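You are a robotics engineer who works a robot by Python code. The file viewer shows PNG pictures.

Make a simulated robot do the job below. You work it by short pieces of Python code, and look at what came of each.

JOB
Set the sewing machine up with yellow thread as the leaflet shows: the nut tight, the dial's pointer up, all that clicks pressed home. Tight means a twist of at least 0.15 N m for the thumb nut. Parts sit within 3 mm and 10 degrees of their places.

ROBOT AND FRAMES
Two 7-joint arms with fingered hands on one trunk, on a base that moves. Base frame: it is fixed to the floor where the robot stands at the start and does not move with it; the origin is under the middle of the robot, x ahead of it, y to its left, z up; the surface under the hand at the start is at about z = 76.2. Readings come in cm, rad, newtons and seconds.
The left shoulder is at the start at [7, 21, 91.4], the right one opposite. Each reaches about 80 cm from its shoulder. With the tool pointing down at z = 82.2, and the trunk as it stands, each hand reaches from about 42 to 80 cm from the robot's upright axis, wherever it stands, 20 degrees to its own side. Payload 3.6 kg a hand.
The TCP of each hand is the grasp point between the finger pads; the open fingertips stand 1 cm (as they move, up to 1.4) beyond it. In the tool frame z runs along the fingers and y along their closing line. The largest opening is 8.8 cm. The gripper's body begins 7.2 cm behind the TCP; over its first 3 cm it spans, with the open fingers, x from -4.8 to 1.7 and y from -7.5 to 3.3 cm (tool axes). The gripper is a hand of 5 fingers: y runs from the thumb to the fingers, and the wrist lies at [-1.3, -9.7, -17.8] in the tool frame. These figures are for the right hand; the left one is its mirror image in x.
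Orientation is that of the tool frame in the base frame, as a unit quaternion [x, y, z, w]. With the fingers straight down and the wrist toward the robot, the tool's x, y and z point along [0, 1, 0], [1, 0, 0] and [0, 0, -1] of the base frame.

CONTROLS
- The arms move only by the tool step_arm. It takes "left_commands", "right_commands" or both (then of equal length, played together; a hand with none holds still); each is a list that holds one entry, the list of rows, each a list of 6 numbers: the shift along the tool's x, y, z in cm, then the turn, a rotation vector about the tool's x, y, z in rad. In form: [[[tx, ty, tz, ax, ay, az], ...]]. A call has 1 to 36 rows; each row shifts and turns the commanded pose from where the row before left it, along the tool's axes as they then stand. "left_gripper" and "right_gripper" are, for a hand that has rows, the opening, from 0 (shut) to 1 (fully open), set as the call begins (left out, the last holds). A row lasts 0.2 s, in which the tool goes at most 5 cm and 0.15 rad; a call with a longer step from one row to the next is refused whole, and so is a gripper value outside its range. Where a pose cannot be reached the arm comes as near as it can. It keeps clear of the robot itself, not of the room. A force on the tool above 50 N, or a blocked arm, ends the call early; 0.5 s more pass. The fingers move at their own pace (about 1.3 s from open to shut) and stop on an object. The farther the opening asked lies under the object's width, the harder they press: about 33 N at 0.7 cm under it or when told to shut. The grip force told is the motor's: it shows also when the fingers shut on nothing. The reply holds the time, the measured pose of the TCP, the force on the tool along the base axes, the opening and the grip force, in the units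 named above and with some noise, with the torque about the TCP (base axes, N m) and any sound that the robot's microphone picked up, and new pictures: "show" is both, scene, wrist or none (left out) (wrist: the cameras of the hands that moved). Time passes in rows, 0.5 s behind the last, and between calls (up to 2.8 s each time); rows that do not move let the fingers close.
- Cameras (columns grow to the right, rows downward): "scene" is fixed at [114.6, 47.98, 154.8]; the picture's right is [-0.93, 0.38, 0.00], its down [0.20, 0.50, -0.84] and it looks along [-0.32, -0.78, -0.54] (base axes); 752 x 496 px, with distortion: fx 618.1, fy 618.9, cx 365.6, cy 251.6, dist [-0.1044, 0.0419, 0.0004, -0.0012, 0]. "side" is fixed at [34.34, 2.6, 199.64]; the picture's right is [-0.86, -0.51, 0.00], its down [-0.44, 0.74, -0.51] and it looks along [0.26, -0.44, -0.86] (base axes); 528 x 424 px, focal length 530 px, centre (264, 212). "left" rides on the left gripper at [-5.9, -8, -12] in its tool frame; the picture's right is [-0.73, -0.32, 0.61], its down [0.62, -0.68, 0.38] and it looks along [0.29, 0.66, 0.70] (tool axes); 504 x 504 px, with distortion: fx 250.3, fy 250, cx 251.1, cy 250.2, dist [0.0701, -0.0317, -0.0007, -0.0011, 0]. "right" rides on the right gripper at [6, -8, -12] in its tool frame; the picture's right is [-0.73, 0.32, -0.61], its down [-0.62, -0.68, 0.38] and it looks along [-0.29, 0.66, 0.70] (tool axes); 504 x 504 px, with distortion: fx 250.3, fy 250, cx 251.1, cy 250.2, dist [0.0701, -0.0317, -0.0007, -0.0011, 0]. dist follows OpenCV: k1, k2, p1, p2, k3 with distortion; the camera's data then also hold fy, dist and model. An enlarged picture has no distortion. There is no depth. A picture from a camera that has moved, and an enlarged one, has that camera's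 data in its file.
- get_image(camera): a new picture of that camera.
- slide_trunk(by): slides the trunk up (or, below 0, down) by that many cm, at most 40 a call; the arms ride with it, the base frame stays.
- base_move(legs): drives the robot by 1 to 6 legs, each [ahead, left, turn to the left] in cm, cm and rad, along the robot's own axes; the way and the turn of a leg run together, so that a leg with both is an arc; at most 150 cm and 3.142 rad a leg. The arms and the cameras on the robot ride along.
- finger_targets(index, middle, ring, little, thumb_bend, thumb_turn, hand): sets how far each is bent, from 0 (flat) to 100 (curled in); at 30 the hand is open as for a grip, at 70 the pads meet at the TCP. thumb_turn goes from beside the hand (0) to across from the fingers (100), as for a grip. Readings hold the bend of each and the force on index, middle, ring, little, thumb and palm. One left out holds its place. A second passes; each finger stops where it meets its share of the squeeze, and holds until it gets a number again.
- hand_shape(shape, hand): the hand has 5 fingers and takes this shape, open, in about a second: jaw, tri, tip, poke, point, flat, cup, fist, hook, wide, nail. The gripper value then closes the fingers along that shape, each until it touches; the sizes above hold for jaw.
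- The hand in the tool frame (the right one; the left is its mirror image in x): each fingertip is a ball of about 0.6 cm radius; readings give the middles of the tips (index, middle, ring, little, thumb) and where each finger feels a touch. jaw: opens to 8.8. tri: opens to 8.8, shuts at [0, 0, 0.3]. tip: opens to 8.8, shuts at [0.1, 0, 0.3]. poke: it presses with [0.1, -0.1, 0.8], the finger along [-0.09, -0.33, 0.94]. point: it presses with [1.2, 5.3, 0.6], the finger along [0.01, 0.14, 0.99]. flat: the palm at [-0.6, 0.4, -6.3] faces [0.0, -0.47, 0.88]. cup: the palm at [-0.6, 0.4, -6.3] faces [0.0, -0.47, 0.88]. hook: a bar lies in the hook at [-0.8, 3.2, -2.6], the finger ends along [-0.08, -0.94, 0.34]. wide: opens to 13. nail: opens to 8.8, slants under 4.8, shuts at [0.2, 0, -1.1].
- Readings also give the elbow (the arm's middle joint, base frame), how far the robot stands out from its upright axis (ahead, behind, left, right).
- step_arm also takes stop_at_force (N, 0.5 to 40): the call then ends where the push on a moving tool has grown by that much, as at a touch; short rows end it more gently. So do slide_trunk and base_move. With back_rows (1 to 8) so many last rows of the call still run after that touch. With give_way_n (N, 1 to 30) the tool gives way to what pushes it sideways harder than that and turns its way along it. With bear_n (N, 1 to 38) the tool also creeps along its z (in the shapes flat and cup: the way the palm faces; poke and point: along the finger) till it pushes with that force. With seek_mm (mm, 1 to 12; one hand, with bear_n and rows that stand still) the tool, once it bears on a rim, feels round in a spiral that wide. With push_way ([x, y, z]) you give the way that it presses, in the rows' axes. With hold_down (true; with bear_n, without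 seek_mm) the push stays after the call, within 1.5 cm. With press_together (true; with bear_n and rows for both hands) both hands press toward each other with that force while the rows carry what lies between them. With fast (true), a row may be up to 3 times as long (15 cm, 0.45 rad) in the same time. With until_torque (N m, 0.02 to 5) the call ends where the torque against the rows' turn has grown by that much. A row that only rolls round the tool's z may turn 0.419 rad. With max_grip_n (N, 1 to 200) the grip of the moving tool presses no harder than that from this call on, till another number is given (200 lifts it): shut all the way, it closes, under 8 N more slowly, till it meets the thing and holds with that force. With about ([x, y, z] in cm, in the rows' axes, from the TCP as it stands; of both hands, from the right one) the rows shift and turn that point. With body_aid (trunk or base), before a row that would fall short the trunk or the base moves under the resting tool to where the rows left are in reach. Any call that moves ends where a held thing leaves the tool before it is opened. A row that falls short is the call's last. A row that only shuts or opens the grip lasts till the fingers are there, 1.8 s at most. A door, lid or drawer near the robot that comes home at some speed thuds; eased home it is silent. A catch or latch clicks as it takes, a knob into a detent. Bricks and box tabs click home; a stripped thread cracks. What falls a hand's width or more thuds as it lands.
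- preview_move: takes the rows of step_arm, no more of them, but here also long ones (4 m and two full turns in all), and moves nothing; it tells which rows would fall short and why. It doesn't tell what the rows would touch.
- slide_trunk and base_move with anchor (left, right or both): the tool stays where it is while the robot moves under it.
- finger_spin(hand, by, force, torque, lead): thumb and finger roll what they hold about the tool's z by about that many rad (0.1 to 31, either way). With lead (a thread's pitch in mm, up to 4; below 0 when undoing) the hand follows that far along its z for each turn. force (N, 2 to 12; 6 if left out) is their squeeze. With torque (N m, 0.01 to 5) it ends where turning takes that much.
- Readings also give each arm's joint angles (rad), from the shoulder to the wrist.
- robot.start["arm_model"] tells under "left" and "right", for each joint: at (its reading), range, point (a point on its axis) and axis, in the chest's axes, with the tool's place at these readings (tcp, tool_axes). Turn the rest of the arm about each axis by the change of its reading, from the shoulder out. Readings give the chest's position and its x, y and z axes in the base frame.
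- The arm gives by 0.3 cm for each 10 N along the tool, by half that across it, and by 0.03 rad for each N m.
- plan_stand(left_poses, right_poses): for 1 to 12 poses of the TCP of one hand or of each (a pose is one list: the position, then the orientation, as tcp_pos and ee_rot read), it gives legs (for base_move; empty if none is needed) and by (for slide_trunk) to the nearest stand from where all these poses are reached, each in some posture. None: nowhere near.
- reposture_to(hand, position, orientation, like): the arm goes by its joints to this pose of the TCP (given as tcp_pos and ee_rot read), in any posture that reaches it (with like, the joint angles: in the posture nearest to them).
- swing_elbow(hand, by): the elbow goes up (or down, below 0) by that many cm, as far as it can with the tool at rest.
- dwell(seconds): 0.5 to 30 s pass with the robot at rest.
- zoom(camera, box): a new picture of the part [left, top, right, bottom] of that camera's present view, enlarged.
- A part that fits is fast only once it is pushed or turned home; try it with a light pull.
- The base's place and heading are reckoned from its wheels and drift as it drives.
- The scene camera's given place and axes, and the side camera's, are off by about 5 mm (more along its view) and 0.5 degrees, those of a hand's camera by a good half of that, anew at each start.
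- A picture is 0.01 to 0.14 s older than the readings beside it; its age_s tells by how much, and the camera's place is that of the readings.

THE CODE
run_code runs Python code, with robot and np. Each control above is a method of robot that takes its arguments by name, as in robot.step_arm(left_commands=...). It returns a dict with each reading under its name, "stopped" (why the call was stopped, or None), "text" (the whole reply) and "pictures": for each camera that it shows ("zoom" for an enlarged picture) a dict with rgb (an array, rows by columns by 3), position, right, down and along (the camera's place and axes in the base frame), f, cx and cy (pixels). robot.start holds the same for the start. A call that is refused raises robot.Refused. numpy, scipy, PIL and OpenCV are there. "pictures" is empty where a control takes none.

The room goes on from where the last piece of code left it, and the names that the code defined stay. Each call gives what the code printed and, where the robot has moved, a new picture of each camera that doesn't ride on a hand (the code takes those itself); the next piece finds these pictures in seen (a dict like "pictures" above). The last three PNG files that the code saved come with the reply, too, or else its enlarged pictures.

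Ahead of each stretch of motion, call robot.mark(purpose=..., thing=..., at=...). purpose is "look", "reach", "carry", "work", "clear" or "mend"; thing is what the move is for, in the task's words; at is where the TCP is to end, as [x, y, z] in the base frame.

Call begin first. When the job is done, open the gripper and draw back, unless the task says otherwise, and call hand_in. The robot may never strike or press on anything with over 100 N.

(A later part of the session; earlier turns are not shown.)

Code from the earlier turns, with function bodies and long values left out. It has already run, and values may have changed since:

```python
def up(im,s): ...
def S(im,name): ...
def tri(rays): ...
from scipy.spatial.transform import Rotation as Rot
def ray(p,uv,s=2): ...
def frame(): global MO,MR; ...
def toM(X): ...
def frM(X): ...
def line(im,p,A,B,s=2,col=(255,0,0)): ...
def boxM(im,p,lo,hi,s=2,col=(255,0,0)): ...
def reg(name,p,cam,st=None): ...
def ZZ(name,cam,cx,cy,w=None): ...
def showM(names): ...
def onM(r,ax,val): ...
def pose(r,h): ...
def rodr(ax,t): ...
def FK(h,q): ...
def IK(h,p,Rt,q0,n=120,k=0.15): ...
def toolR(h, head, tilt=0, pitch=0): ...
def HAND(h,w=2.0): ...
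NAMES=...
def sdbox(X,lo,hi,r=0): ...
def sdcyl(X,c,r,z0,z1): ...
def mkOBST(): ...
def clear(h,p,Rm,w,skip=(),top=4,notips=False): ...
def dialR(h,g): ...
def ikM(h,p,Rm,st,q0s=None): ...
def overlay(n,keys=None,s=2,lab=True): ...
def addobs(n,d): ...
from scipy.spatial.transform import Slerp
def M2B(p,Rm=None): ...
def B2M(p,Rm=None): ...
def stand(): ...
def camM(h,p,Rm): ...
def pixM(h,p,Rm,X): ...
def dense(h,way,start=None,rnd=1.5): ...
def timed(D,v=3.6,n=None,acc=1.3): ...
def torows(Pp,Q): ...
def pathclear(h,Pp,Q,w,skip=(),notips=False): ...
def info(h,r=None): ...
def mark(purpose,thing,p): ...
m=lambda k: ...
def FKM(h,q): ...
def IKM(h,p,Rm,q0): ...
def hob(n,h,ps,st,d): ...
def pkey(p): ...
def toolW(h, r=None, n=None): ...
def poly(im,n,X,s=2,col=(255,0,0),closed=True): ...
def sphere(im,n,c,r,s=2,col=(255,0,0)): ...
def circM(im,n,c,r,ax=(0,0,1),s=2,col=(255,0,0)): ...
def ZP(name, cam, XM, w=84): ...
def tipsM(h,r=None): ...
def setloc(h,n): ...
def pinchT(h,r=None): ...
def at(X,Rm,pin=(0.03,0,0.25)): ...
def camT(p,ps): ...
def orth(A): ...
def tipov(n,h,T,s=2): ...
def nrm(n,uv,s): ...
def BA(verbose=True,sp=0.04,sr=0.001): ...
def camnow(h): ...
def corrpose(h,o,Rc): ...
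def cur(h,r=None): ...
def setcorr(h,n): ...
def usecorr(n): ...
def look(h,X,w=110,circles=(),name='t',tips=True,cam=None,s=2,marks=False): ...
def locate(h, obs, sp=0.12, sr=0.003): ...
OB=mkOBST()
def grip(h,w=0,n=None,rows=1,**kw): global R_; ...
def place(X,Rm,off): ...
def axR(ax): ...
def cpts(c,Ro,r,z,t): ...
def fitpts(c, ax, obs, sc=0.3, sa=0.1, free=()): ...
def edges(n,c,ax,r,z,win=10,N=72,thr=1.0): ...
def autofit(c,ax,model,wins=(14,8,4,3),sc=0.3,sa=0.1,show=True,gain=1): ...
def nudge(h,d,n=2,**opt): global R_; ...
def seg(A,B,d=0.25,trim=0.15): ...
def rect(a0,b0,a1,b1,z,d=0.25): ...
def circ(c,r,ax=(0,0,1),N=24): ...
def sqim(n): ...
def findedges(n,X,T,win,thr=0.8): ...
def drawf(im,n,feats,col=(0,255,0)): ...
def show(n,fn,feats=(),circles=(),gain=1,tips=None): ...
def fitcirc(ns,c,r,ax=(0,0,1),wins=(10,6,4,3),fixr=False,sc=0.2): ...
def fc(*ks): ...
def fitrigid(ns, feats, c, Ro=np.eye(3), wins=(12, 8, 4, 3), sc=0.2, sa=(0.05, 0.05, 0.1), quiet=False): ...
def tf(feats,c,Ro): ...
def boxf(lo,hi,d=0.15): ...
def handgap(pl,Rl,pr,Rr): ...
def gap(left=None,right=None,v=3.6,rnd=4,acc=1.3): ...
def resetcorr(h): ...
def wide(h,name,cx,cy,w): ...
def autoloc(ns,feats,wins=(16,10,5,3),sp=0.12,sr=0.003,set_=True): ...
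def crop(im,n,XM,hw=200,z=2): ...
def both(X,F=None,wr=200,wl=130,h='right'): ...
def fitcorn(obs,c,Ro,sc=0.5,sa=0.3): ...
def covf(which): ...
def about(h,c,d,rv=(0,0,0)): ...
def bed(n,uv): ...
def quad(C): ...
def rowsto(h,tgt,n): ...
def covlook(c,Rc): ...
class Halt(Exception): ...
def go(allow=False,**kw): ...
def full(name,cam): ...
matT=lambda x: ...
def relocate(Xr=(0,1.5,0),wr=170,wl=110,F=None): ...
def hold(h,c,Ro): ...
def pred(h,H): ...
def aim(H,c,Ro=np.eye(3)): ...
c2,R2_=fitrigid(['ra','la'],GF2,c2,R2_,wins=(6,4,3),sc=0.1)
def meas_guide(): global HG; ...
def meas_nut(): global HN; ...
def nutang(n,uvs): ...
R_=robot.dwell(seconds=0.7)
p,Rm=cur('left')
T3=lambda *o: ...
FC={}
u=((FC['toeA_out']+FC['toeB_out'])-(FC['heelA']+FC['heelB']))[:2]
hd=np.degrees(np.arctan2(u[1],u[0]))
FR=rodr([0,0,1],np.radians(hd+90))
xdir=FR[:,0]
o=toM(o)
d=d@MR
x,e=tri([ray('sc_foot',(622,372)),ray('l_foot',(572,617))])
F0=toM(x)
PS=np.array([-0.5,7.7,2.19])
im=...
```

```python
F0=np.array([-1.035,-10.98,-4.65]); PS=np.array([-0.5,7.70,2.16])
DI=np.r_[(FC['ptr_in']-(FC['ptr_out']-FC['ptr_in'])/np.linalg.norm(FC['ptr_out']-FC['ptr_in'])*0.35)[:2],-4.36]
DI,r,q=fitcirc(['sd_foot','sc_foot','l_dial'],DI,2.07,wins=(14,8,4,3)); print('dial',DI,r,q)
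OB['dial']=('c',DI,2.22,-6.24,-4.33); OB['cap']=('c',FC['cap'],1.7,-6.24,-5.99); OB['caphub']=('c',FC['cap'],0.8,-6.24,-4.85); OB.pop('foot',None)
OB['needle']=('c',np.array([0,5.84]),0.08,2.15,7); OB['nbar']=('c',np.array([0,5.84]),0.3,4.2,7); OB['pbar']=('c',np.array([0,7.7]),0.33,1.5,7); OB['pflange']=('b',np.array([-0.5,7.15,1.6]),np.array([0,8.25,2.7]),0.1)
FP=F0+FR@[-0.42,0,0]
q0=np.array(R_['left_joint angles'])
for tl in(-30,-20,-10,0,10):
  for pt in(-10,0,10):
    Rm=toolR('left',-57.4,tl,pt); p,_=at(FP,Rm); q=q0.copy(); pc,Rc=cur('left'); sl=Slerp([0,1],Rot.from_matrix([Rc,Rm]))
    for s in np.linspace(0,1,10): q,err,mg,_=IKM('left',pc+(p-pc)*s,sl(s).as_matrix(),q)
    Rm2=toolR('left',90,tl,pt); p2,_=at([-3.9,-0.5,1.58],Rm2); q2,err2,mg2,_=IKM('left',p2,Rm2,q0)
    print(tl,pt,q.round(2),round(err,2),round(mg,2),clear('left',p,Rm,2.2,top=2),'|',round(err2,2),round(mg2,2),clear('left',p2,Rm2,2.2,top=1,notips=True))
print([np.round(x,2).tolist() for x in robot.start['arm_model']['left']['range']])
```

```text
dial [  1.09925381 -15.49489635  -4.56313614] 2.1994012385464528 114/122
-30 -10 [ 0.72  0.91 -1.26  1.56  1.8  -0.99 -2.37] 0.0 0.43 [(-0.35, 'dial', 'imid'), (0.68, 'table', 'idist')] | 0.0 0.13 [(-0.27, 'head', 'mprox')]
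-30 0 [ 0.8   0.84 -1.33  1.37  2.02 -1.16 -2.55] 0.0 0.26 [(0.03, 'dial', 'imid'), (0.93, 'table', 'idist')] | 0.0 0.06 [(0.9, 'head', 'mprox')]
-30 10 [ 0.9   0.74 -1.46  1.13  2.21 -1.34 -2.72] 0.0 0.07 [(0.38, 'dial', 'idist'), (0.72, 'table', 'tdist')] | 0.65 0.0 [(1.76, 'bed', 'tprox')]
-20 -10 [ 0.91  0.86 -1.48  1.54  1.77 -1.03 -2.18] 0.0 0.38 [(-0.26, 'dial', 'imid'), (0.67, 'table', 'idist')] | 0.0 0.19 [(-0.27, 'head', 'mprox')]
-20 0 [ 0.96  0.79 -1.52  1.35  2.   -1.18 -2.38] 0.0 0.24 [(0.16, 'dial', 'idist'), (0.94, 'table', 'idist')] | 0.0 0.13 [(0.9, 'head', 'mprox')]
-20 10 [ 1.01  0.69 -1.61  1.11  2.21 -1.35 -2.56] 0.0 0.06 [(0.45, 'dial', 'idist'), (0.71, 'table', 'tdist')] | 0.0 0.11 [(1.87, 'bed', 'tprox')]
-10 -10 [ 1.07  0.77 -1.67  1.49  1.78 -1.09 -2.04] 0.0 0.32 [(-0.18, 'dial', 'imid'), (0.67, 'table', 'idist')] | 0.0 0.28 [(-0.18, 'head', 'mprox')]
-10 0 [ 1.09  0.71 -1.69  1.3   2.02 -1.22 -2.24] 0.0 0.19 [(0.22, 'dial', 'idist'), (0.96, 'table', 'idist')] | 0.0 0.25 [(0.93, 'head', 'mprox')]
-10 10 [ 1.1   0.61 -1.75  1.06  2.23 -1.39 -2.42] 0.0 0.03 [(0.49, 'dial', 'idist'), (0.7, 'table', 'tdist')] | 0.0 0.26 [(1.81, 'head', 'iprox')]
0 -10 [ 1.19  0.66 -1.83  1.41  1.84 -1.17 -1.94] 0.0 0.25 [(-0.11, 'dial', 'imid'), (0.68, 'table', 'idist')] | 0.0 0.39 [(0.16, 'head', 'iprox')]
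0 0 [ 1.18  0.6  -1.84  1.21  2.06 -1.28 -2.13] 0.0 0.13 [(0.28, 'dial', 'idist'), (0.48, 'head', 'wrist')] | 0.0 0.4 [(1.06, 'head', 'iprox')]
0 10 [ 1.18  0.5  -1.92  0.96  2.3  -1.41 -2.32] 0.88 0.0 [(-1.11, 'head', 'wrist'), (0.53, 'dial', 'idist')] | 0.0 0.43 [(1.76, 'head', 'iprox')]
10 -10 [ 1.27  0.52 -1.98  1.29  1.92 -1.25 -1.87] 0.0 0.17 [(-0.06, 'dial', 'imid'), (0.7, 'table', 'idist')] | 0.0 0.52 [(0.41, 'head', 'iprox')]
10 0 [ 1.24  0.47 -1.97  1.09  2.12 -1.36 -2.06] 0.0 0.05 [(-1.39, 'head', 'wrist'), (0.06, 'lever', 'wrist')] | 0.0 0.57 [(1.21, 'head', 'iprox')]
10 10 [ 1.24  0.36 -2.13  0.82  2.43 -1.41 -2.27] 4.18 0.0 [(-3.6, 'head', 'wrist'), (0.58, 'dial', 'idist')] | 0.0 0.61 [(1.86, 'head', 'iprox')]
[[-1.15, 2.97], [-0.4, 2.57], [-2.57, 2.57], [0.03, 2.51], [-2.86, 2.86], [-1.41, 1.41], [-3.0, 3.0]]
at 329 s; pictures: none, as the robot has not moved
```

```python
for a in(-3.0,-3.5,-4.0):
    for tl in(48,52,56):
        Rm=toolR('left',90,tl,0); p,_=at([a,-0.6,1.58],Rm); q,err,mg,_=IKM('left',p,Rm,q0); print(a,tl,round(mg,2),clear('left',p,Rm,1.8,top=2))
print()
for tl in(44,48,52,56):
  for pt in(-8,0,8):
    Rm=toolR('left',90,tl,pt); p,_=at(PS+[-0.45,0,0],Rm); q,err,mg,_=IKM('left',p,Rm,q0); print(tl,pt,q.round(2),round(mg,2),clear('left',p,Rm,1.3,top=4,skip=('pflange','pbar')))
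print(NAMES)
```

```text
-3.0 48 0.7 [(0.99, 'bed', 'tdist'), (1.79, 'rib', 'idist')]
-3.0 52 0.79 [(0.98, 'bed', 'tdist'), (1.8, 'rib', 'idist')]
-3.0 56 0.87 [(0.98, 'bed', 'tdist'), (1.8, 'rib', 'idist')]
-3.5 48 0.7 [(0.99, 'bed', 'tdist'), (2.21, 'rib', 'idist')]
-3.5 52 0.79 [(0.98, 'bed', 'tdist'), (2.22, 'rib', 'idist')]
-3.5 56 0.88 [(0.98, 'bed', 'tdist'), (2.22, 'rib', 'idist')]
-4.0 48 0.7 [(0.99, 'bed', 'tdist'), (2.65, 'rib', 'idist')]
-4.0 52 0.8 [(0.98, 'bed', 'tdist'), (2.66, 'rib', 'idist')]
-4.0 56 0.88 [(0.98, 'bed', 'tdist'), (2.66, 'rib', 'idist')]

44 -8 [ 1.33  0.67 -2.08  1.03 -0.02  0.42  2.54] 0.46 [(-0.37, 'head', 'iprox'), (0.54, 'needle', 'tdist'), (1.15, 'nbar', 'tprox'), (1.48, 'bed', 'idist')]
44 0 [ 1.31  0.74 -2.06  1.18  0.33  0.22  2.17] 0.51 [(-0.34, 'head', 'iprox'), (0.44, 'needle', 'tdist'), (1.05, 'nbar', 'tprox'), (1.57, 'bed', 'tdist')]
44 8 [ 1.11  0.82 -1.75  1.29  0.85  0.05  1.45] 0.82 [(-0.38, 'head', 'thenar'), (0.35, 'needle', 'tdist'), (1.0, 'nbar', 'tprox'), (1.45, 'bed', 'tdist')]
48 -8 [ 1.25  0.68 -1.97  0.97 -0.03  0.49  2.53] 0.47 [(-0.01, 'head', 'iprox'), (0.55, 'needle', 'tdist'), (1.27, 'nbar', 'tprox'), (1.48, 'bed', 'lprox')]
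48 0 [ 1.23  0.75 -1.95  1.13  0.26  0.29  2.22] 0.61 [(0.02, 'head', 'iprox'), (0.44, 'needle', 'tdist'), (1.16, 'nbar', 'tprox'), (1.55, 'bed', 'lmid')]
48 8 [ 1.08  0.81 -1.73  1.25  0.65  0.12  1.68] 0.83 [(-0.01, 'head', 'thenar'), (0.34, 'needle', 'tdist'), (1.09, 'nbar', 'tprox'), (1.45, 'bed', 'tdist')]
52 -8 [ 1.18  0.67 -1.86  0.91 -0.04  0.56  2.51] 0.49 [(0.35, 'head', 'iprox'), (0.56, 'needle', 'tdist'), (1.13, 'bed', 'lprox'), (1.35, 'nbar', 'tdist')]
52 0 [ 1.16  0.74 -1.86  1.08  0.22  0.36  2.24] 0.71 [(0.38, 'head', 'iprox'), (0.44, 'needle', 'tdist'), (1.21, 'bed', 'lmid'), (1.26, 'nbar', 'tprox')]
52 8 [ 1.04  0.8  -1.68  1.21  0.54  0.2   1.81] 0.88 [(0.34, 'needle', 'tdist'), (0.36, 'head', 'thenar'), (1.16, 'bed', 'lmid'), (1.18, 'nbar', 'tprox')]
56 -8 [ 1.11  0.65 -1.76  0.83 -0.04  0.64  2.49] 0.51 [(0.57, 'needle', 'tdist'), (0.68, 'head', 'iprox'), (0.78, 'bed', 'lprox'), (1.42, 'nbar', 'tdist')]
56 0 [ 1.09  0.74 -1.77  1.02  0.19  0.43  2.26] 0.74 [(0.45, 'needle', 'tdist'), (0.71, 'head', 'iprox'), (0.87, 'bed', 'lmid'), (1.36, 'nbar', 'tdist')]
56 8 [ 0.99  0.79 -1.63  1.16  0.47  0.27  1.9 ] 0.94 [(0.34, 'needle', 'tdist'), (0.72, 'head', 'thenar'), (0.83, 'bed', 'lmid'), (1.27, 'nbar', 'tprox')]
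['iprox', 'imid', 'idist', 'mprox', 'mmid', 'mdist', 'rprox', 'rmid', 'rdist', 'lprox', 'lmid', 'ldist', 'thenar', 'tmeta', 'tprox', 'tdist', 'palm1', 'palm2', 'palm3', 'flange', 'wrist', 'camarm', 'cam']
at 329 s; pictures: none, as the robot has not moved
```

```python
Rf=toolR('left',-57.4,-15,0); tgF=at(FP,Rf)
p,Rm=cur('left')
Lw=[(p+[-0.1,-0.2,2.6],Rm),(np.array([4.5,-6,5.0]),toolR('left',25,-5)),(np.array([0.5,-11,2.0]),toolR('left',-30,-12)),(tgF[0]+[0,0,2.3],Rf)]
go(left=Lw,rnd=2,dry=True)
print(gap(Lw,None,rnd=2))
# whole chain for reach
Rf2=toolR('left',90,-15,0); FS=np.array([-3.4,-0.9,1.58])
def chain(h,way,**kw):
    D=dense(h,way,**kw); Pp,Q=timed(D,8); rows=torows(Pp,Q); return robot.preview_move(**{h+'_commands':[rows]})['text'],len(rows)
W2=[tgF,(tgF[0]+[0,0,4],Rf),(np.array([-1.5,-10,3.5]),toolR('left',20,-15)),(np.array([-3.3,-4,3.5]),toolR('left',80,-15)),at(FS+[0,0,0.8],Rf2),at(FS,Rf2),at(FS,toolR('left',90,56)),at(PS+[-1.6,0,0],toolR('left',90,56)),at(PS+[-0.45,0,0],toolR('left',90,56))]
print(chain('left',Lw+W2))
```

```text
left 19 rows [(0.24, 'fence', 'tdist', 0), (0.34, 'nut', 'idist', 1), (1.01, 'plate', 'tdist', 0)]
every row is in reach
left fingertips at the last pose, as now bent (base frame): [[103.1, -28.7, 80.4], [105.3, -30.2, 84.8], [104.7, -31.2, 85.9], [104.3, -31.8, 86.7], [106.6, -31.9, 80.6]]
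(9.1, 'iprox', 'iprox', 4)
('every row is in reach\nleft fingertips at the last pose, as now bent (base frame): [[109.7, -50.4, 85.0], [113.0, -47.0, 86.9], [114.3, -46.4, 86.1], [115.2, -46.1, 85.7], [108.8, -45.8, 85.1]]', 30)
at 329 s; pictures: scene, side
```

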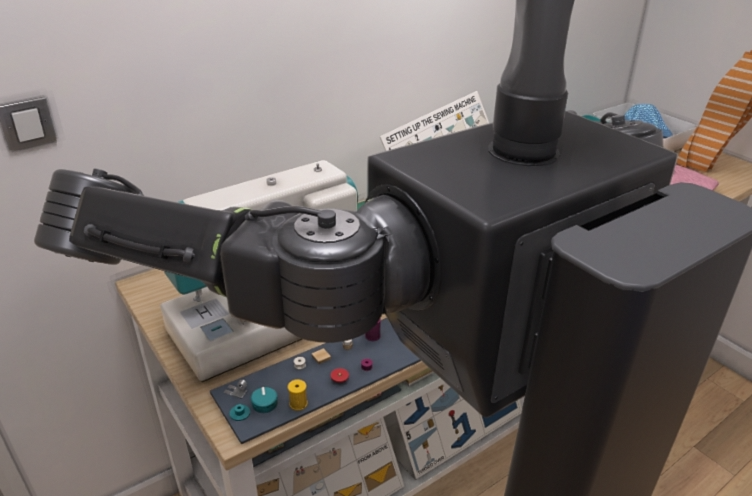

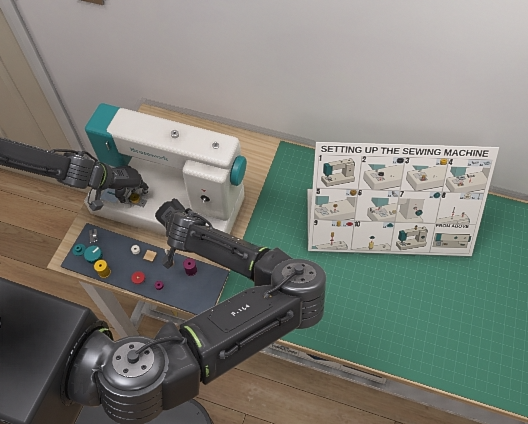

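```python
D=dense('left',Lw,rnd=2); pc=pathclear('left',D[1][::5],D[2][::5],3.4,skip=('fence','nut','plate','bed')); print(pc)
D2=dense('left',W2[1:6],start=tgF,rnd=2); print(pathclear('left',D2[1][::5],D2[2][::5],1.3,skip=('dial','table','bed')))
assert pc[0][0]>0.9
mark('reach','presser foot',tgF[0])
go(left=Lw,rnd=2,v=3.8,pad=1)
SOLE=seg([1.28,-2.9,-1.35],[1.28,-1.5,-1.41],0.2)+seg([1.28,-1.4,-1.39],[1.28,0.76,-1.39],0.2)+seg([-0.7,0.76,-1.39],[1.28,0.76,-1.39],0.2)+seg([0.61,-2.91,-1.35],[1.28,-2.91,-1.35],0.15,0.1)+seg([-0.7,-2.91,-1.35],[-0.03,-2.91,-1.35],0.15,0.1)+seg([0.61,-2.9,-1.35],[0.61,-1.5,-1.41],0.2)+seg([-0.03,-2.9,-1.35],[-0.03,-1.5,-1.41],0.2)+seg([-0.7,-2.9,-1.35],[-0.7,-1.5,-1.41],0.2)+seg([-0.7,-1.4,-1.39],[-0.7,0.76,-1.39],0.2)
RING=circ([0,0,0],0.73,(1,0,0),28)+circ([-0.9,0,0],0.71,(1,0,0),28)+circ([0,0,0],0.3,(1,0,0),12)
F0,FR=fitrigid(['l_foot','sc_foot','sd_foot'],SOLE+RING,F0,FR,wins=(6,4,3),sc=0.05,sa=(0.01,0.01,0.03)); FP=F0+FR@[-0.42,0,0]
MATF=tf(SOLE,F0,FR)+circ(FC['cap'],0.78,N=24)+circ(FC['cap'],0.31,N=12)+circ(DI,2.2,N=48)
look('left',FP+[0,-1,0],190,name='la'); autoloc('la',MATF,wins=(22,14,8,4,3))
show('la','a.png',feats=MATF+tf(RING,F0,FR),tips='left'); print(tipsM('left'),FP)
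```

```text
[(1.17, 'head', 'palm3', 0), (1.55, 'dial', 'idist', 114), (1.58, 'arm', 'palm3', 6)]
[(1.3, 'head', 'mprox', 163), (2.14, 'rib', 'idist', 163), (2.62, 'cap', 'idist', 0)]
left M [ -0.69 -10.8   -2.03] F [-0.2  0.  -1.2] w 3.41 grip 0.1 ff [0.0, 0.0, 0.0, 0.0, 0.0, 0.1] q [ 1.22  0.76 -1.87  1.39  2.18 -1.1  -2.34]
   tips [-0.1, 2.24, 0.46] [0.01, -2.47, 0.26] stopped None {"left joints allow a turn about the tool's z of": [2.269, -2.443]}
centre [ -1.014 -10.991  -4.643] rot deg [-2.0000e-01  1.0000e-02 -1.4742e+02] inl 206 / 251
left located: inliers 105 / 123 of 145; corr left tcp shift [ 0.073  0.022 -0.211] total [ 0.04 -0.07 -0.08] [ 0.01  0.29 -0.1 ]
(array([  0.60446846, -12.65408666,  -2.69491746]), array([-1.8807036 , -8.65145694, -2.49724316])) [ -0.66015628 -10.76514987  -4.64413951]
at 333 s; pictures: scene, side, a.png
```

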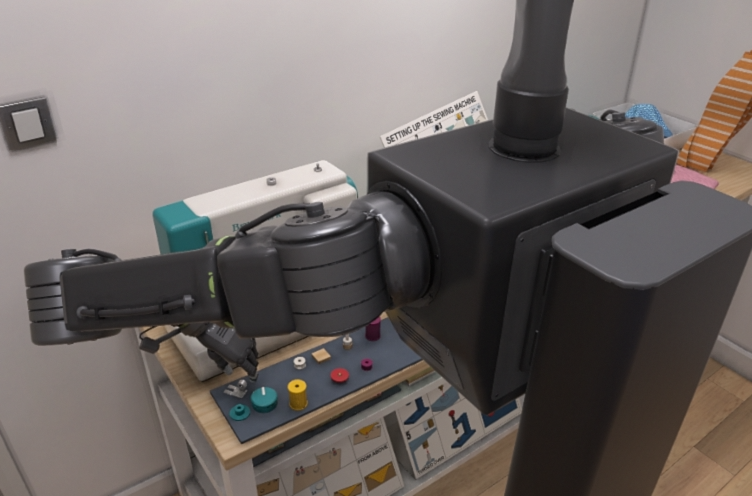

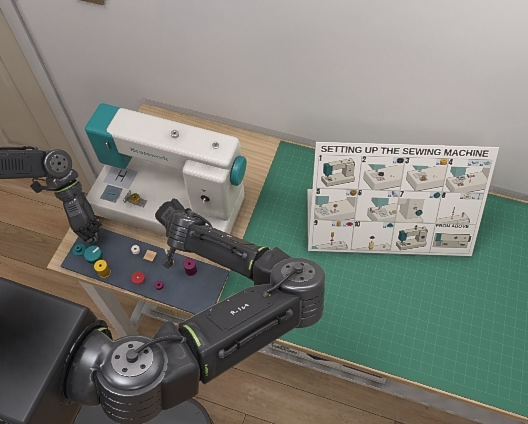

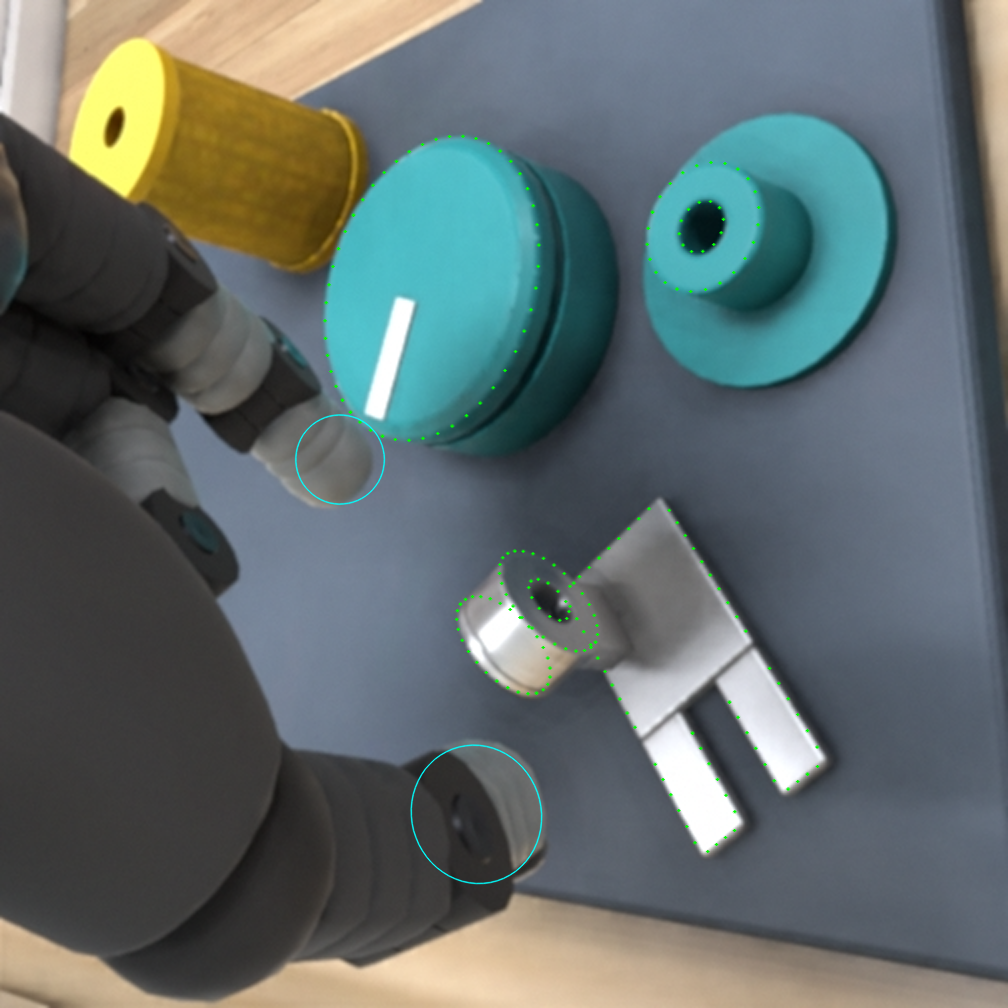

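```python
PIN=(0.0,-0.08,0.27)
tgF=at(FP+[0,0,0.02],Rf,pin=PIN)
go(left=[tgF],lw=2.15,v=1.0,acc=0.5,pad=1,opt=dict(stop_at_force=3))
look('left',FP+[0,-0.5,0],160,name='la'); autoloc('la',MATF,wins=(22,14,8,4,3))
ZP('scA','scene',FP,60); ZP('sdA','side',FP,50)
show('la','a.png',feats=MATF+tf(RING,F0,FR),tips='left'); show('scA','b.png',feats=tf(RING,F0,FR),tips='left')
p,Rm=cur('left'); print('pinch in foot frame',FR.T@(p+Rm@PIN-F0),[FR.T@(t-F0) for t in tipsM('left')])
```

```text
left M [ -0.66 -10.95  -4.36] F [-0.5  0.5 -0.2] w 2.03 grip 0.1 ff [0.0, 0.1, 0.0, 0.1, 0.0, 0.1] q [ 1.17  0.74 -1.86  1.34  2.17 -1.08 -2.37]
   tips [0.06, 1.71, 0.25] [-0.04, -1.8, 0.32] stopped None {"left joints allow a turn about the tool's z of": [2.269, -2.443]}
left located: inliers 74 / 92 of 145; corr left tcp shift [ 0.142  0.069 -0.05 ] total [ 0.17 -0.   -0.13] [ 0.14  0.28 -0.08]
pinch in foot frame [-0.54404012  0.09223894 -0.0259785 ] [array([-0.59498368,  1.88249008, -0.0034927 ]), array([-0.52028473, -1.62815775, -0.07257155])]
at 334 s; pictures: scene, side, a.png, b.png
```

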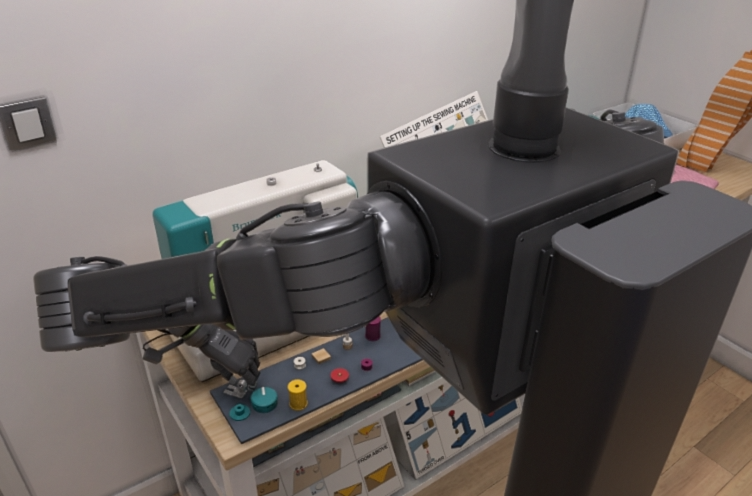

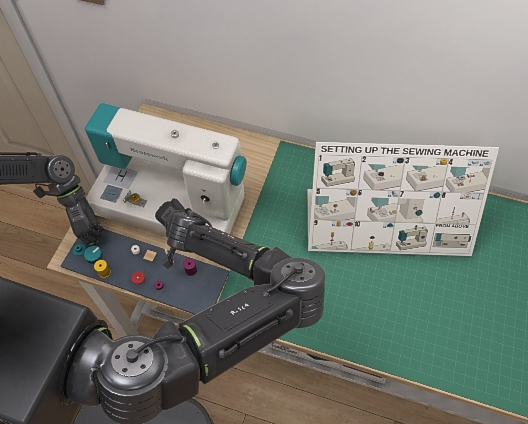

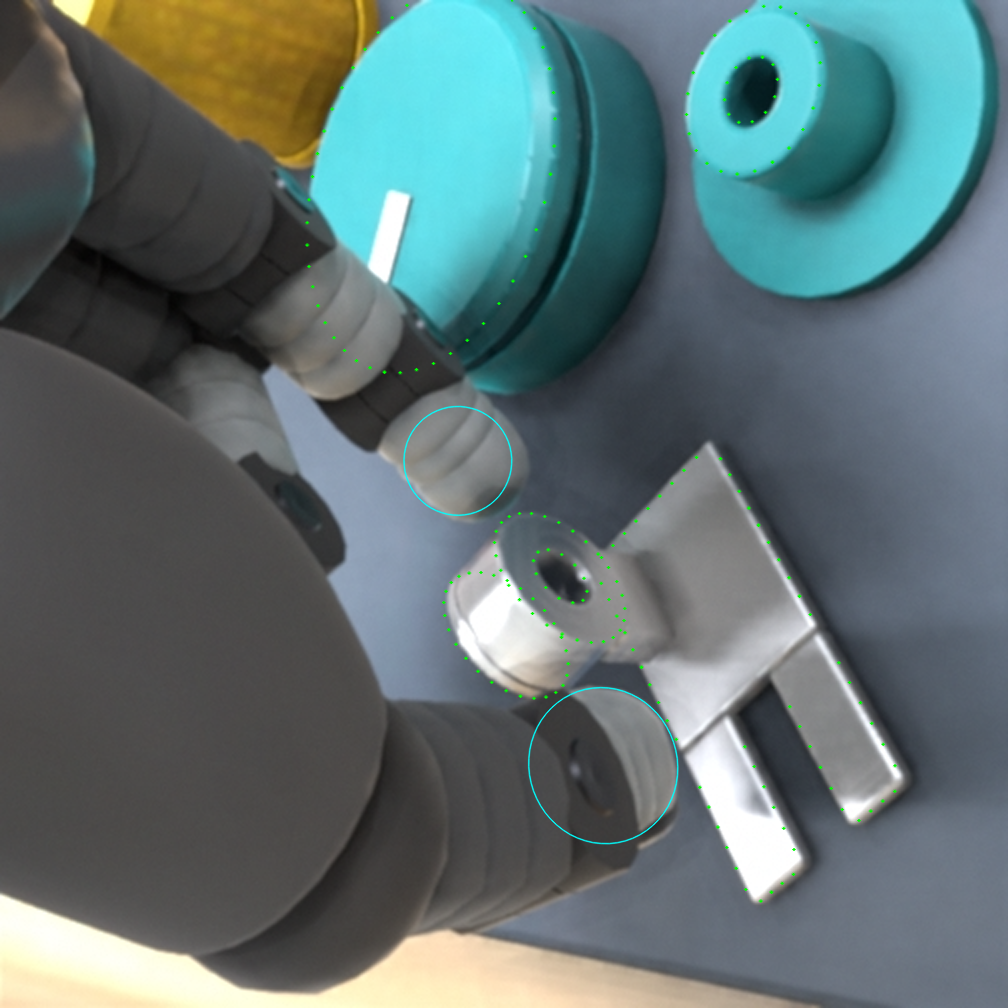

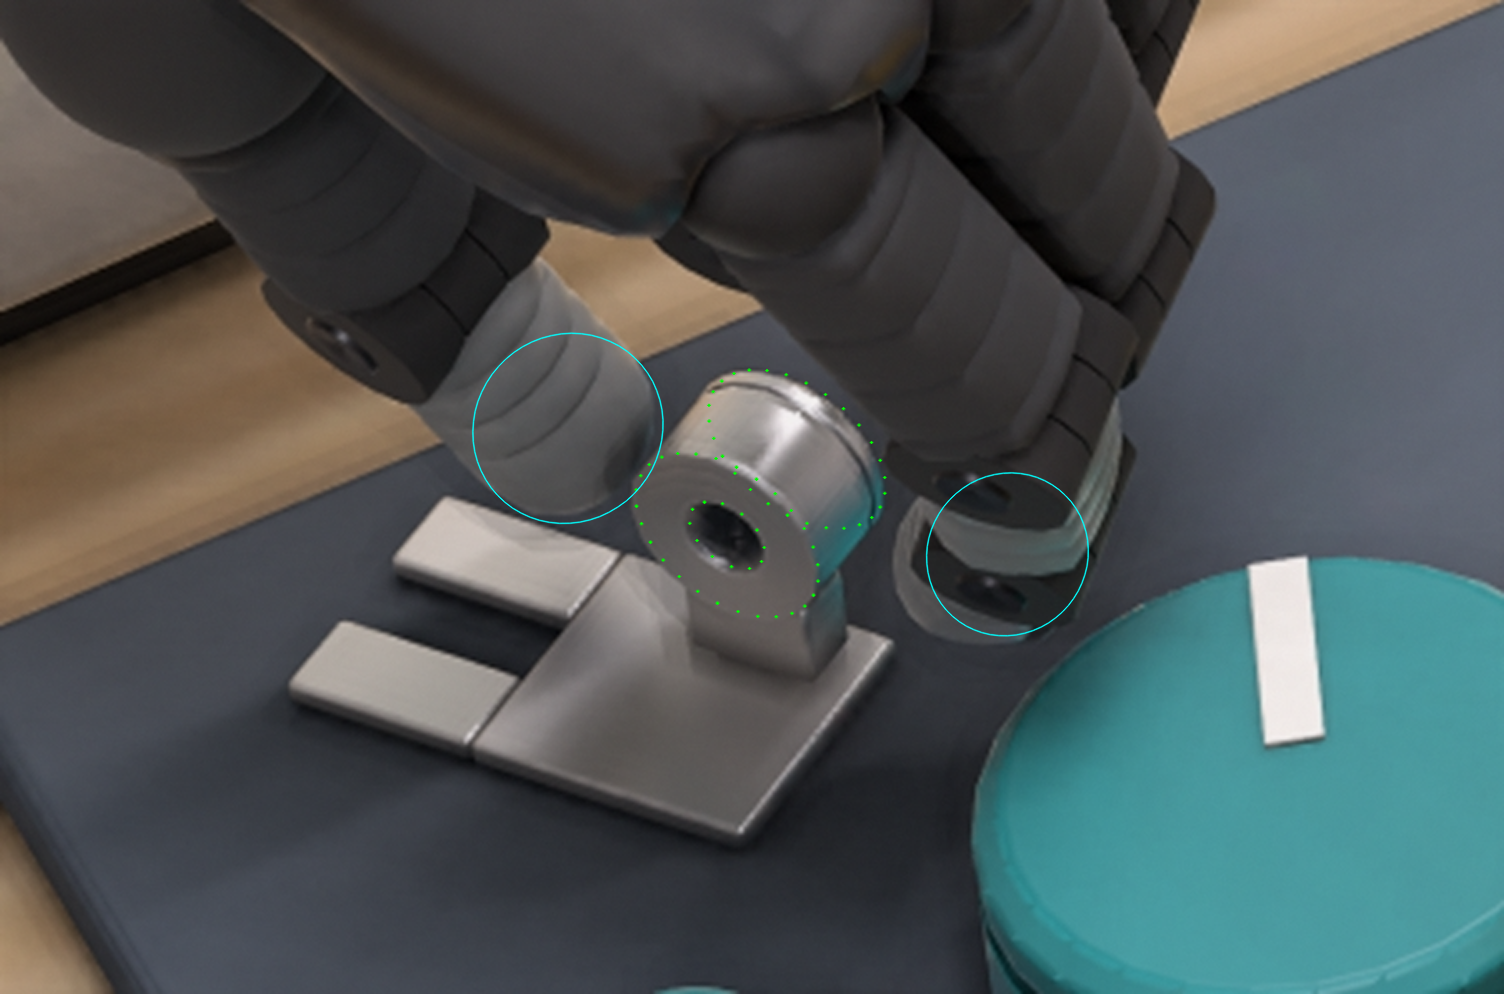

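```python
nudge('left',FR@[0.1,-0.04,0.03],n=1)
grip('left',0,n=10,rows=1)
look('left',FP+[0,-0.5,0],160,name='la'); autoloc('la',circ(FC['cap'],0.78,N=24)+circ(FC['cap'],0.31,N=12)+circ(DI,2.2,N=48)+tf(SOLE,F0,FR),wins=(14,8,4,3))
ZP('scA','scene',FP,60)
c,Ro=fitrigid(['la','scA'],SOLE+RING,F0,FR,wins=(10,6,4,3),sc=0.1); HF=hold('left',c,Ro)
show('la','a.png',feats=tf(SOLE+RING,c,Ro),tips='left'); show('scA','b.png',feats=tf(SOLE+RING,c,Ro),tips='left')
p,Rm=cur('left'); print('pinch in foot frame',Ro.T@(p+Rm@PIN-c),[Ro.T@(t-c) for t in tipsM('left')])
```

```text
left M [ -0.62 -10.9   -4.45] F [-0.1 -0.1 -0.4] w 2.02 grip 0.0 ff [0.1, 0.1, 0.0, 0.0, 0.1, 0.0] q [ 1.17  0.74 -1.86  1.34  2.17 -1.08 -2.37]
   tips [0.06, 1.71, 0.25] [-0.04, -1.8, 0.32] stopped None {"left joints allow a turn about the tool's z of": [2.269, -2.443]}
left M [ -0.6  -10.93  -4.37] F [ 0.5 -0.9  1.9] w 1.18 grip 9.9 ff [8.7, 0.0, 0.0, 0.0, 8.3, 0.0] q [ 1.17  0.74 -1.86  1.35  2.17 -1.08 -2.37]
   tips [-0.07, 1.12, 0.29] [0.08, -0.96, 0.22] stopped None {'left_mean force': [-0.05, -0.13, 1.02], 'left_touch': [[-0.11, 0.8, 0.44], None, None, None, [0.0, -0.76, 0.3]], 'right_mean force': [0.03, -0.02, 0.02], "left joints allow a turn about the tool's z of": [2.269, -2.443]}
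left located: inliers 54 / 75 of 145; corr left tcp shift [-0.188  0.053  0.148] total [-0.01  0.05  0.01] [-0.01  0.25  0.11]
centre [ -0.961 -11.028  -4.725] rot deg [   0.51    0.32 -148.19] inl 110 / 149
pinch in foot frame [-0.29882962 -0.12200372  0.24099579] [array([-0.25519321,  1.07874021,  0.20087242]), array([-0.3496195 , -1.00274145,  0.31185783])]
at 336 s; pictures: scene, side, a.png, b.png
```

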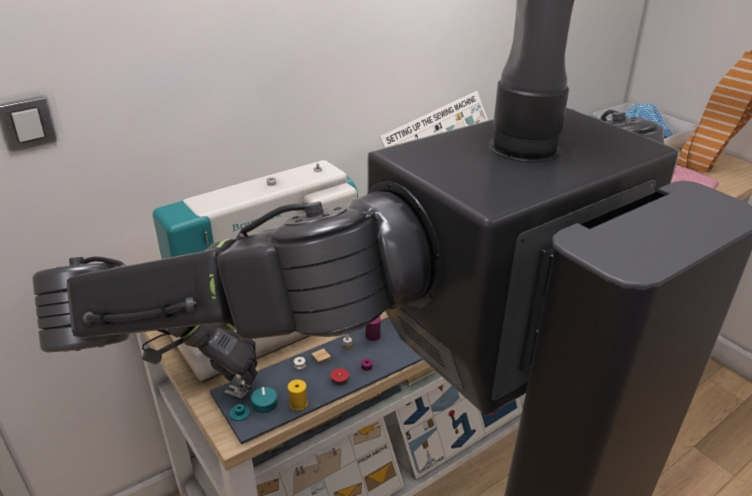

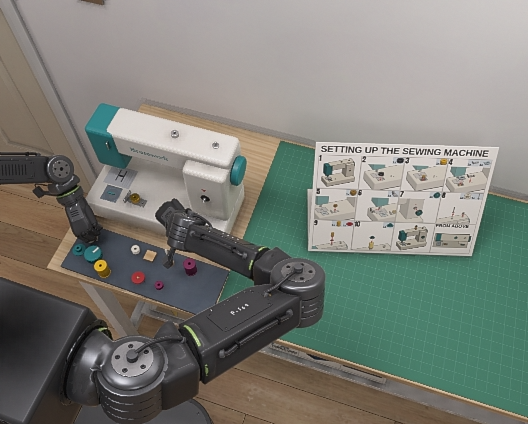

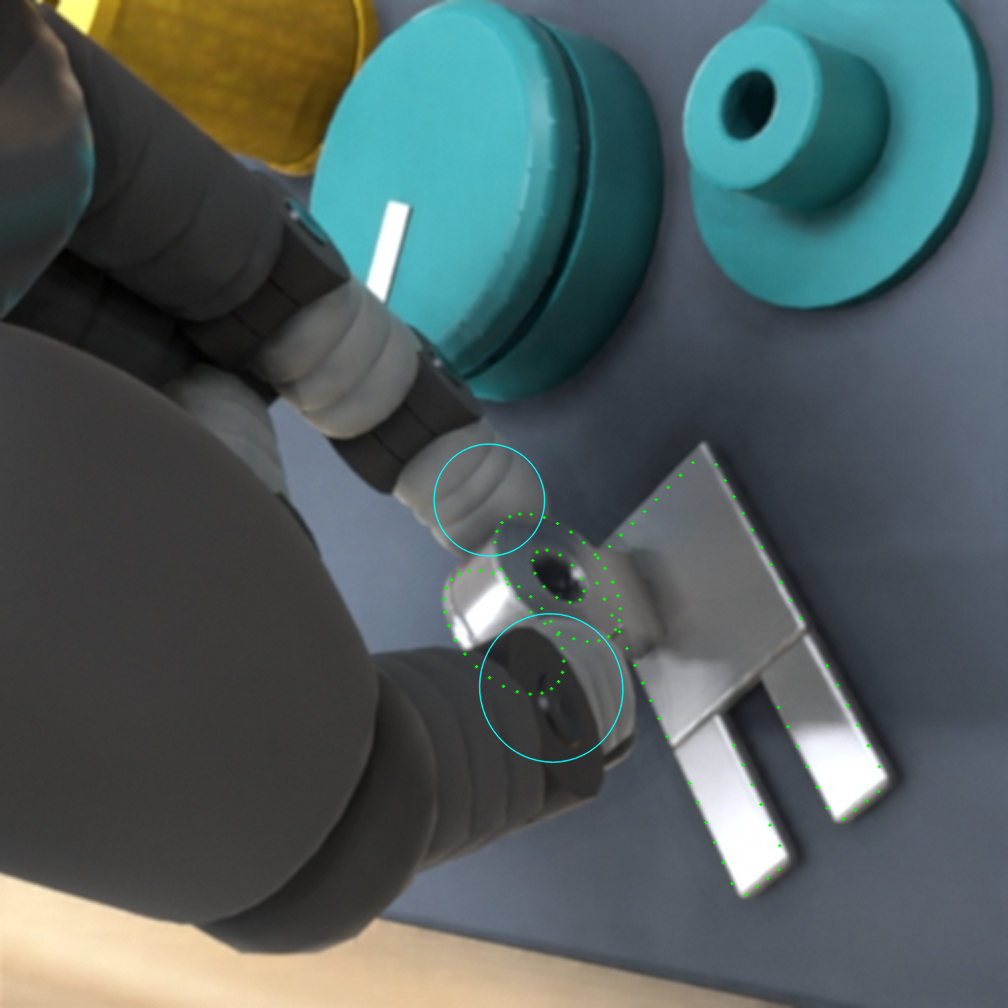

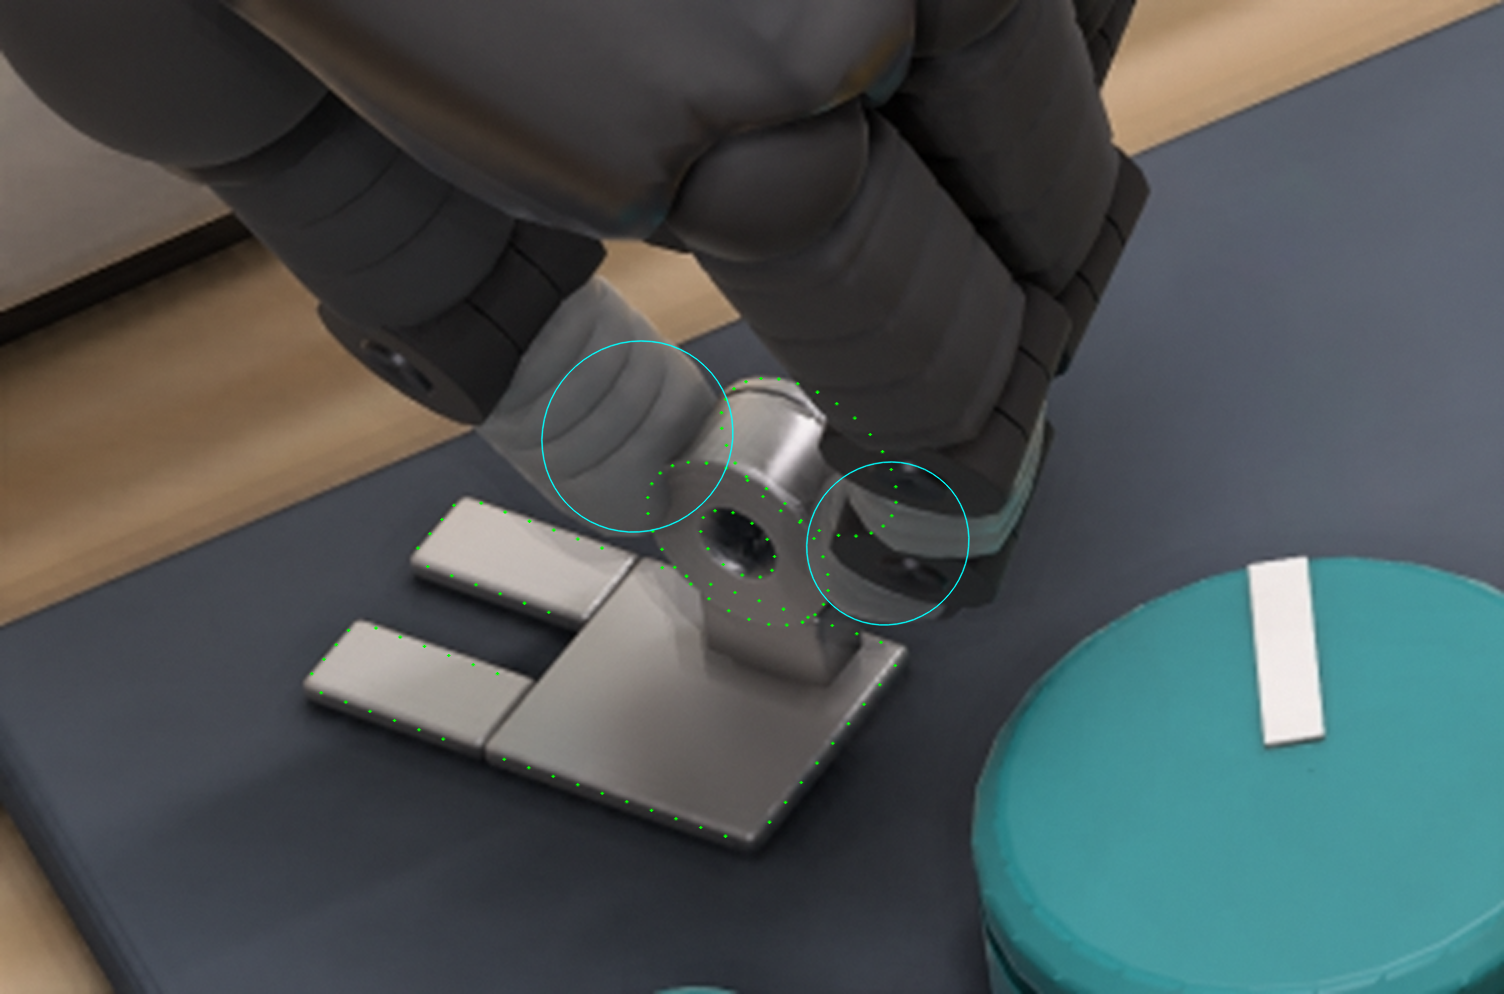

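```python
FS=np.array([-3.0,-0.9,1.58])   # mouth of the ring where the foot is to stand
mark('carry','presser foot',FS+[-0.4,0,0.3])
p,Rm=cur('left')
go(left=[(p+[0,0,3.5],Rm)],v=1.6,acc=0.5)
c,Ro=pred('left',HF); look('left',c+Ro@[0,-1,-0.6],140,name='la'); ZP('scA','scene',c+[0,0,-0.7],70)
c2,R2_=fitrigid(['la','scA'],SOLE+RING,c,Ro,wins=(20,14,10,6,4,3),sc=0.15); print(Rot.from_matrix(R2_).as_euler('ZYX',degrees=True))
show('la','a.png',feats=tf(SOLE+RING,c2,R2_),tips='left'); show('scA','b.png',feats=tf(SOLE+RING,c2,R2_),tips='left')
```

```text
left M [ -0.88 -10.97  -2.25] F [ 0.2 -0.1  0.5] w 0.0 grip 4.4 ff [0.0, 0.0, 0.0, 0.0, 0.0, 0.1] q [ 1.2   0.78 -1.84  1.41  2.15 -1.1  -2.32]
   tips [-0.17, 0.64, 0.31] [-0.02, -0.47, 0.3] stopped stopped in row 5 (left hand): the held thing left the tool; the commanded pose is now the measured one {"left joints allow a turn about the tool's z of": [2.269, -2.443], 'stopped in row 5 (left hand)': 'the held thing left the tool; the commanded pose is now the measured one'}
Traceback (most recent call last):
  File "code129", line 4, in <module>
    go(left=[(p+[0,0,3.5],Rm)],v=1.6,acc=0.5)
    ~~^^^^^^^^^^^^^^^^^^^^^^^^^^^^^^^^^^^^^^^
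  File "code84", line 5, in go
    if r is not None and r['stopped'] and not allow: raise Halt(r['stopped'])
                                                     ^^^^^^^^^^^^^^^^^^^^^^^^
Halt: stopped in row 5 (left hand): the held thing left the tool; the commanded pose is now the measured one
at 338 s; pictures: scene, side
```

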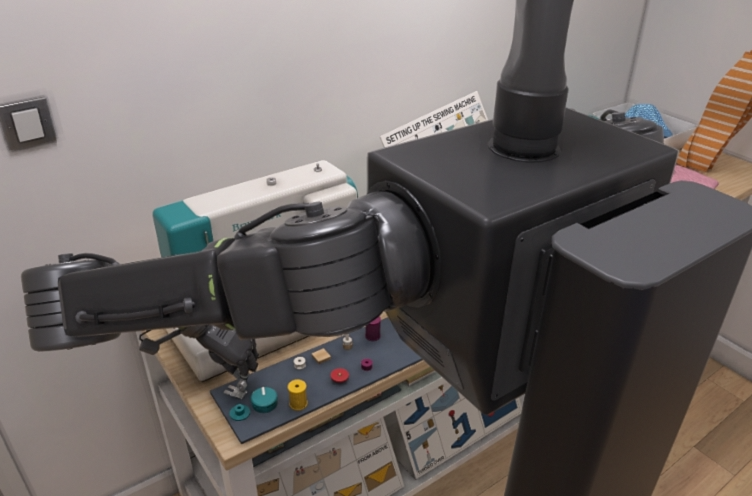

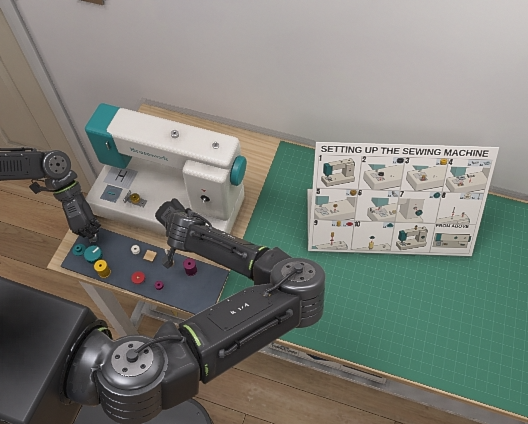

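```python
look('left',FP+[0,-0.5,0],160,name='la'); ZP('scA','scene',FP,60); ZP('sdA','side',FP,50)
show('la','a.png',feats=tf(SOLE+RING,F0,FR),tips='left'); show('scA','b.png',feats=tf(SOLE+RING,F0,FR),tips='left')
```

```text
at 338 s; pictures: a.png, b.png
```

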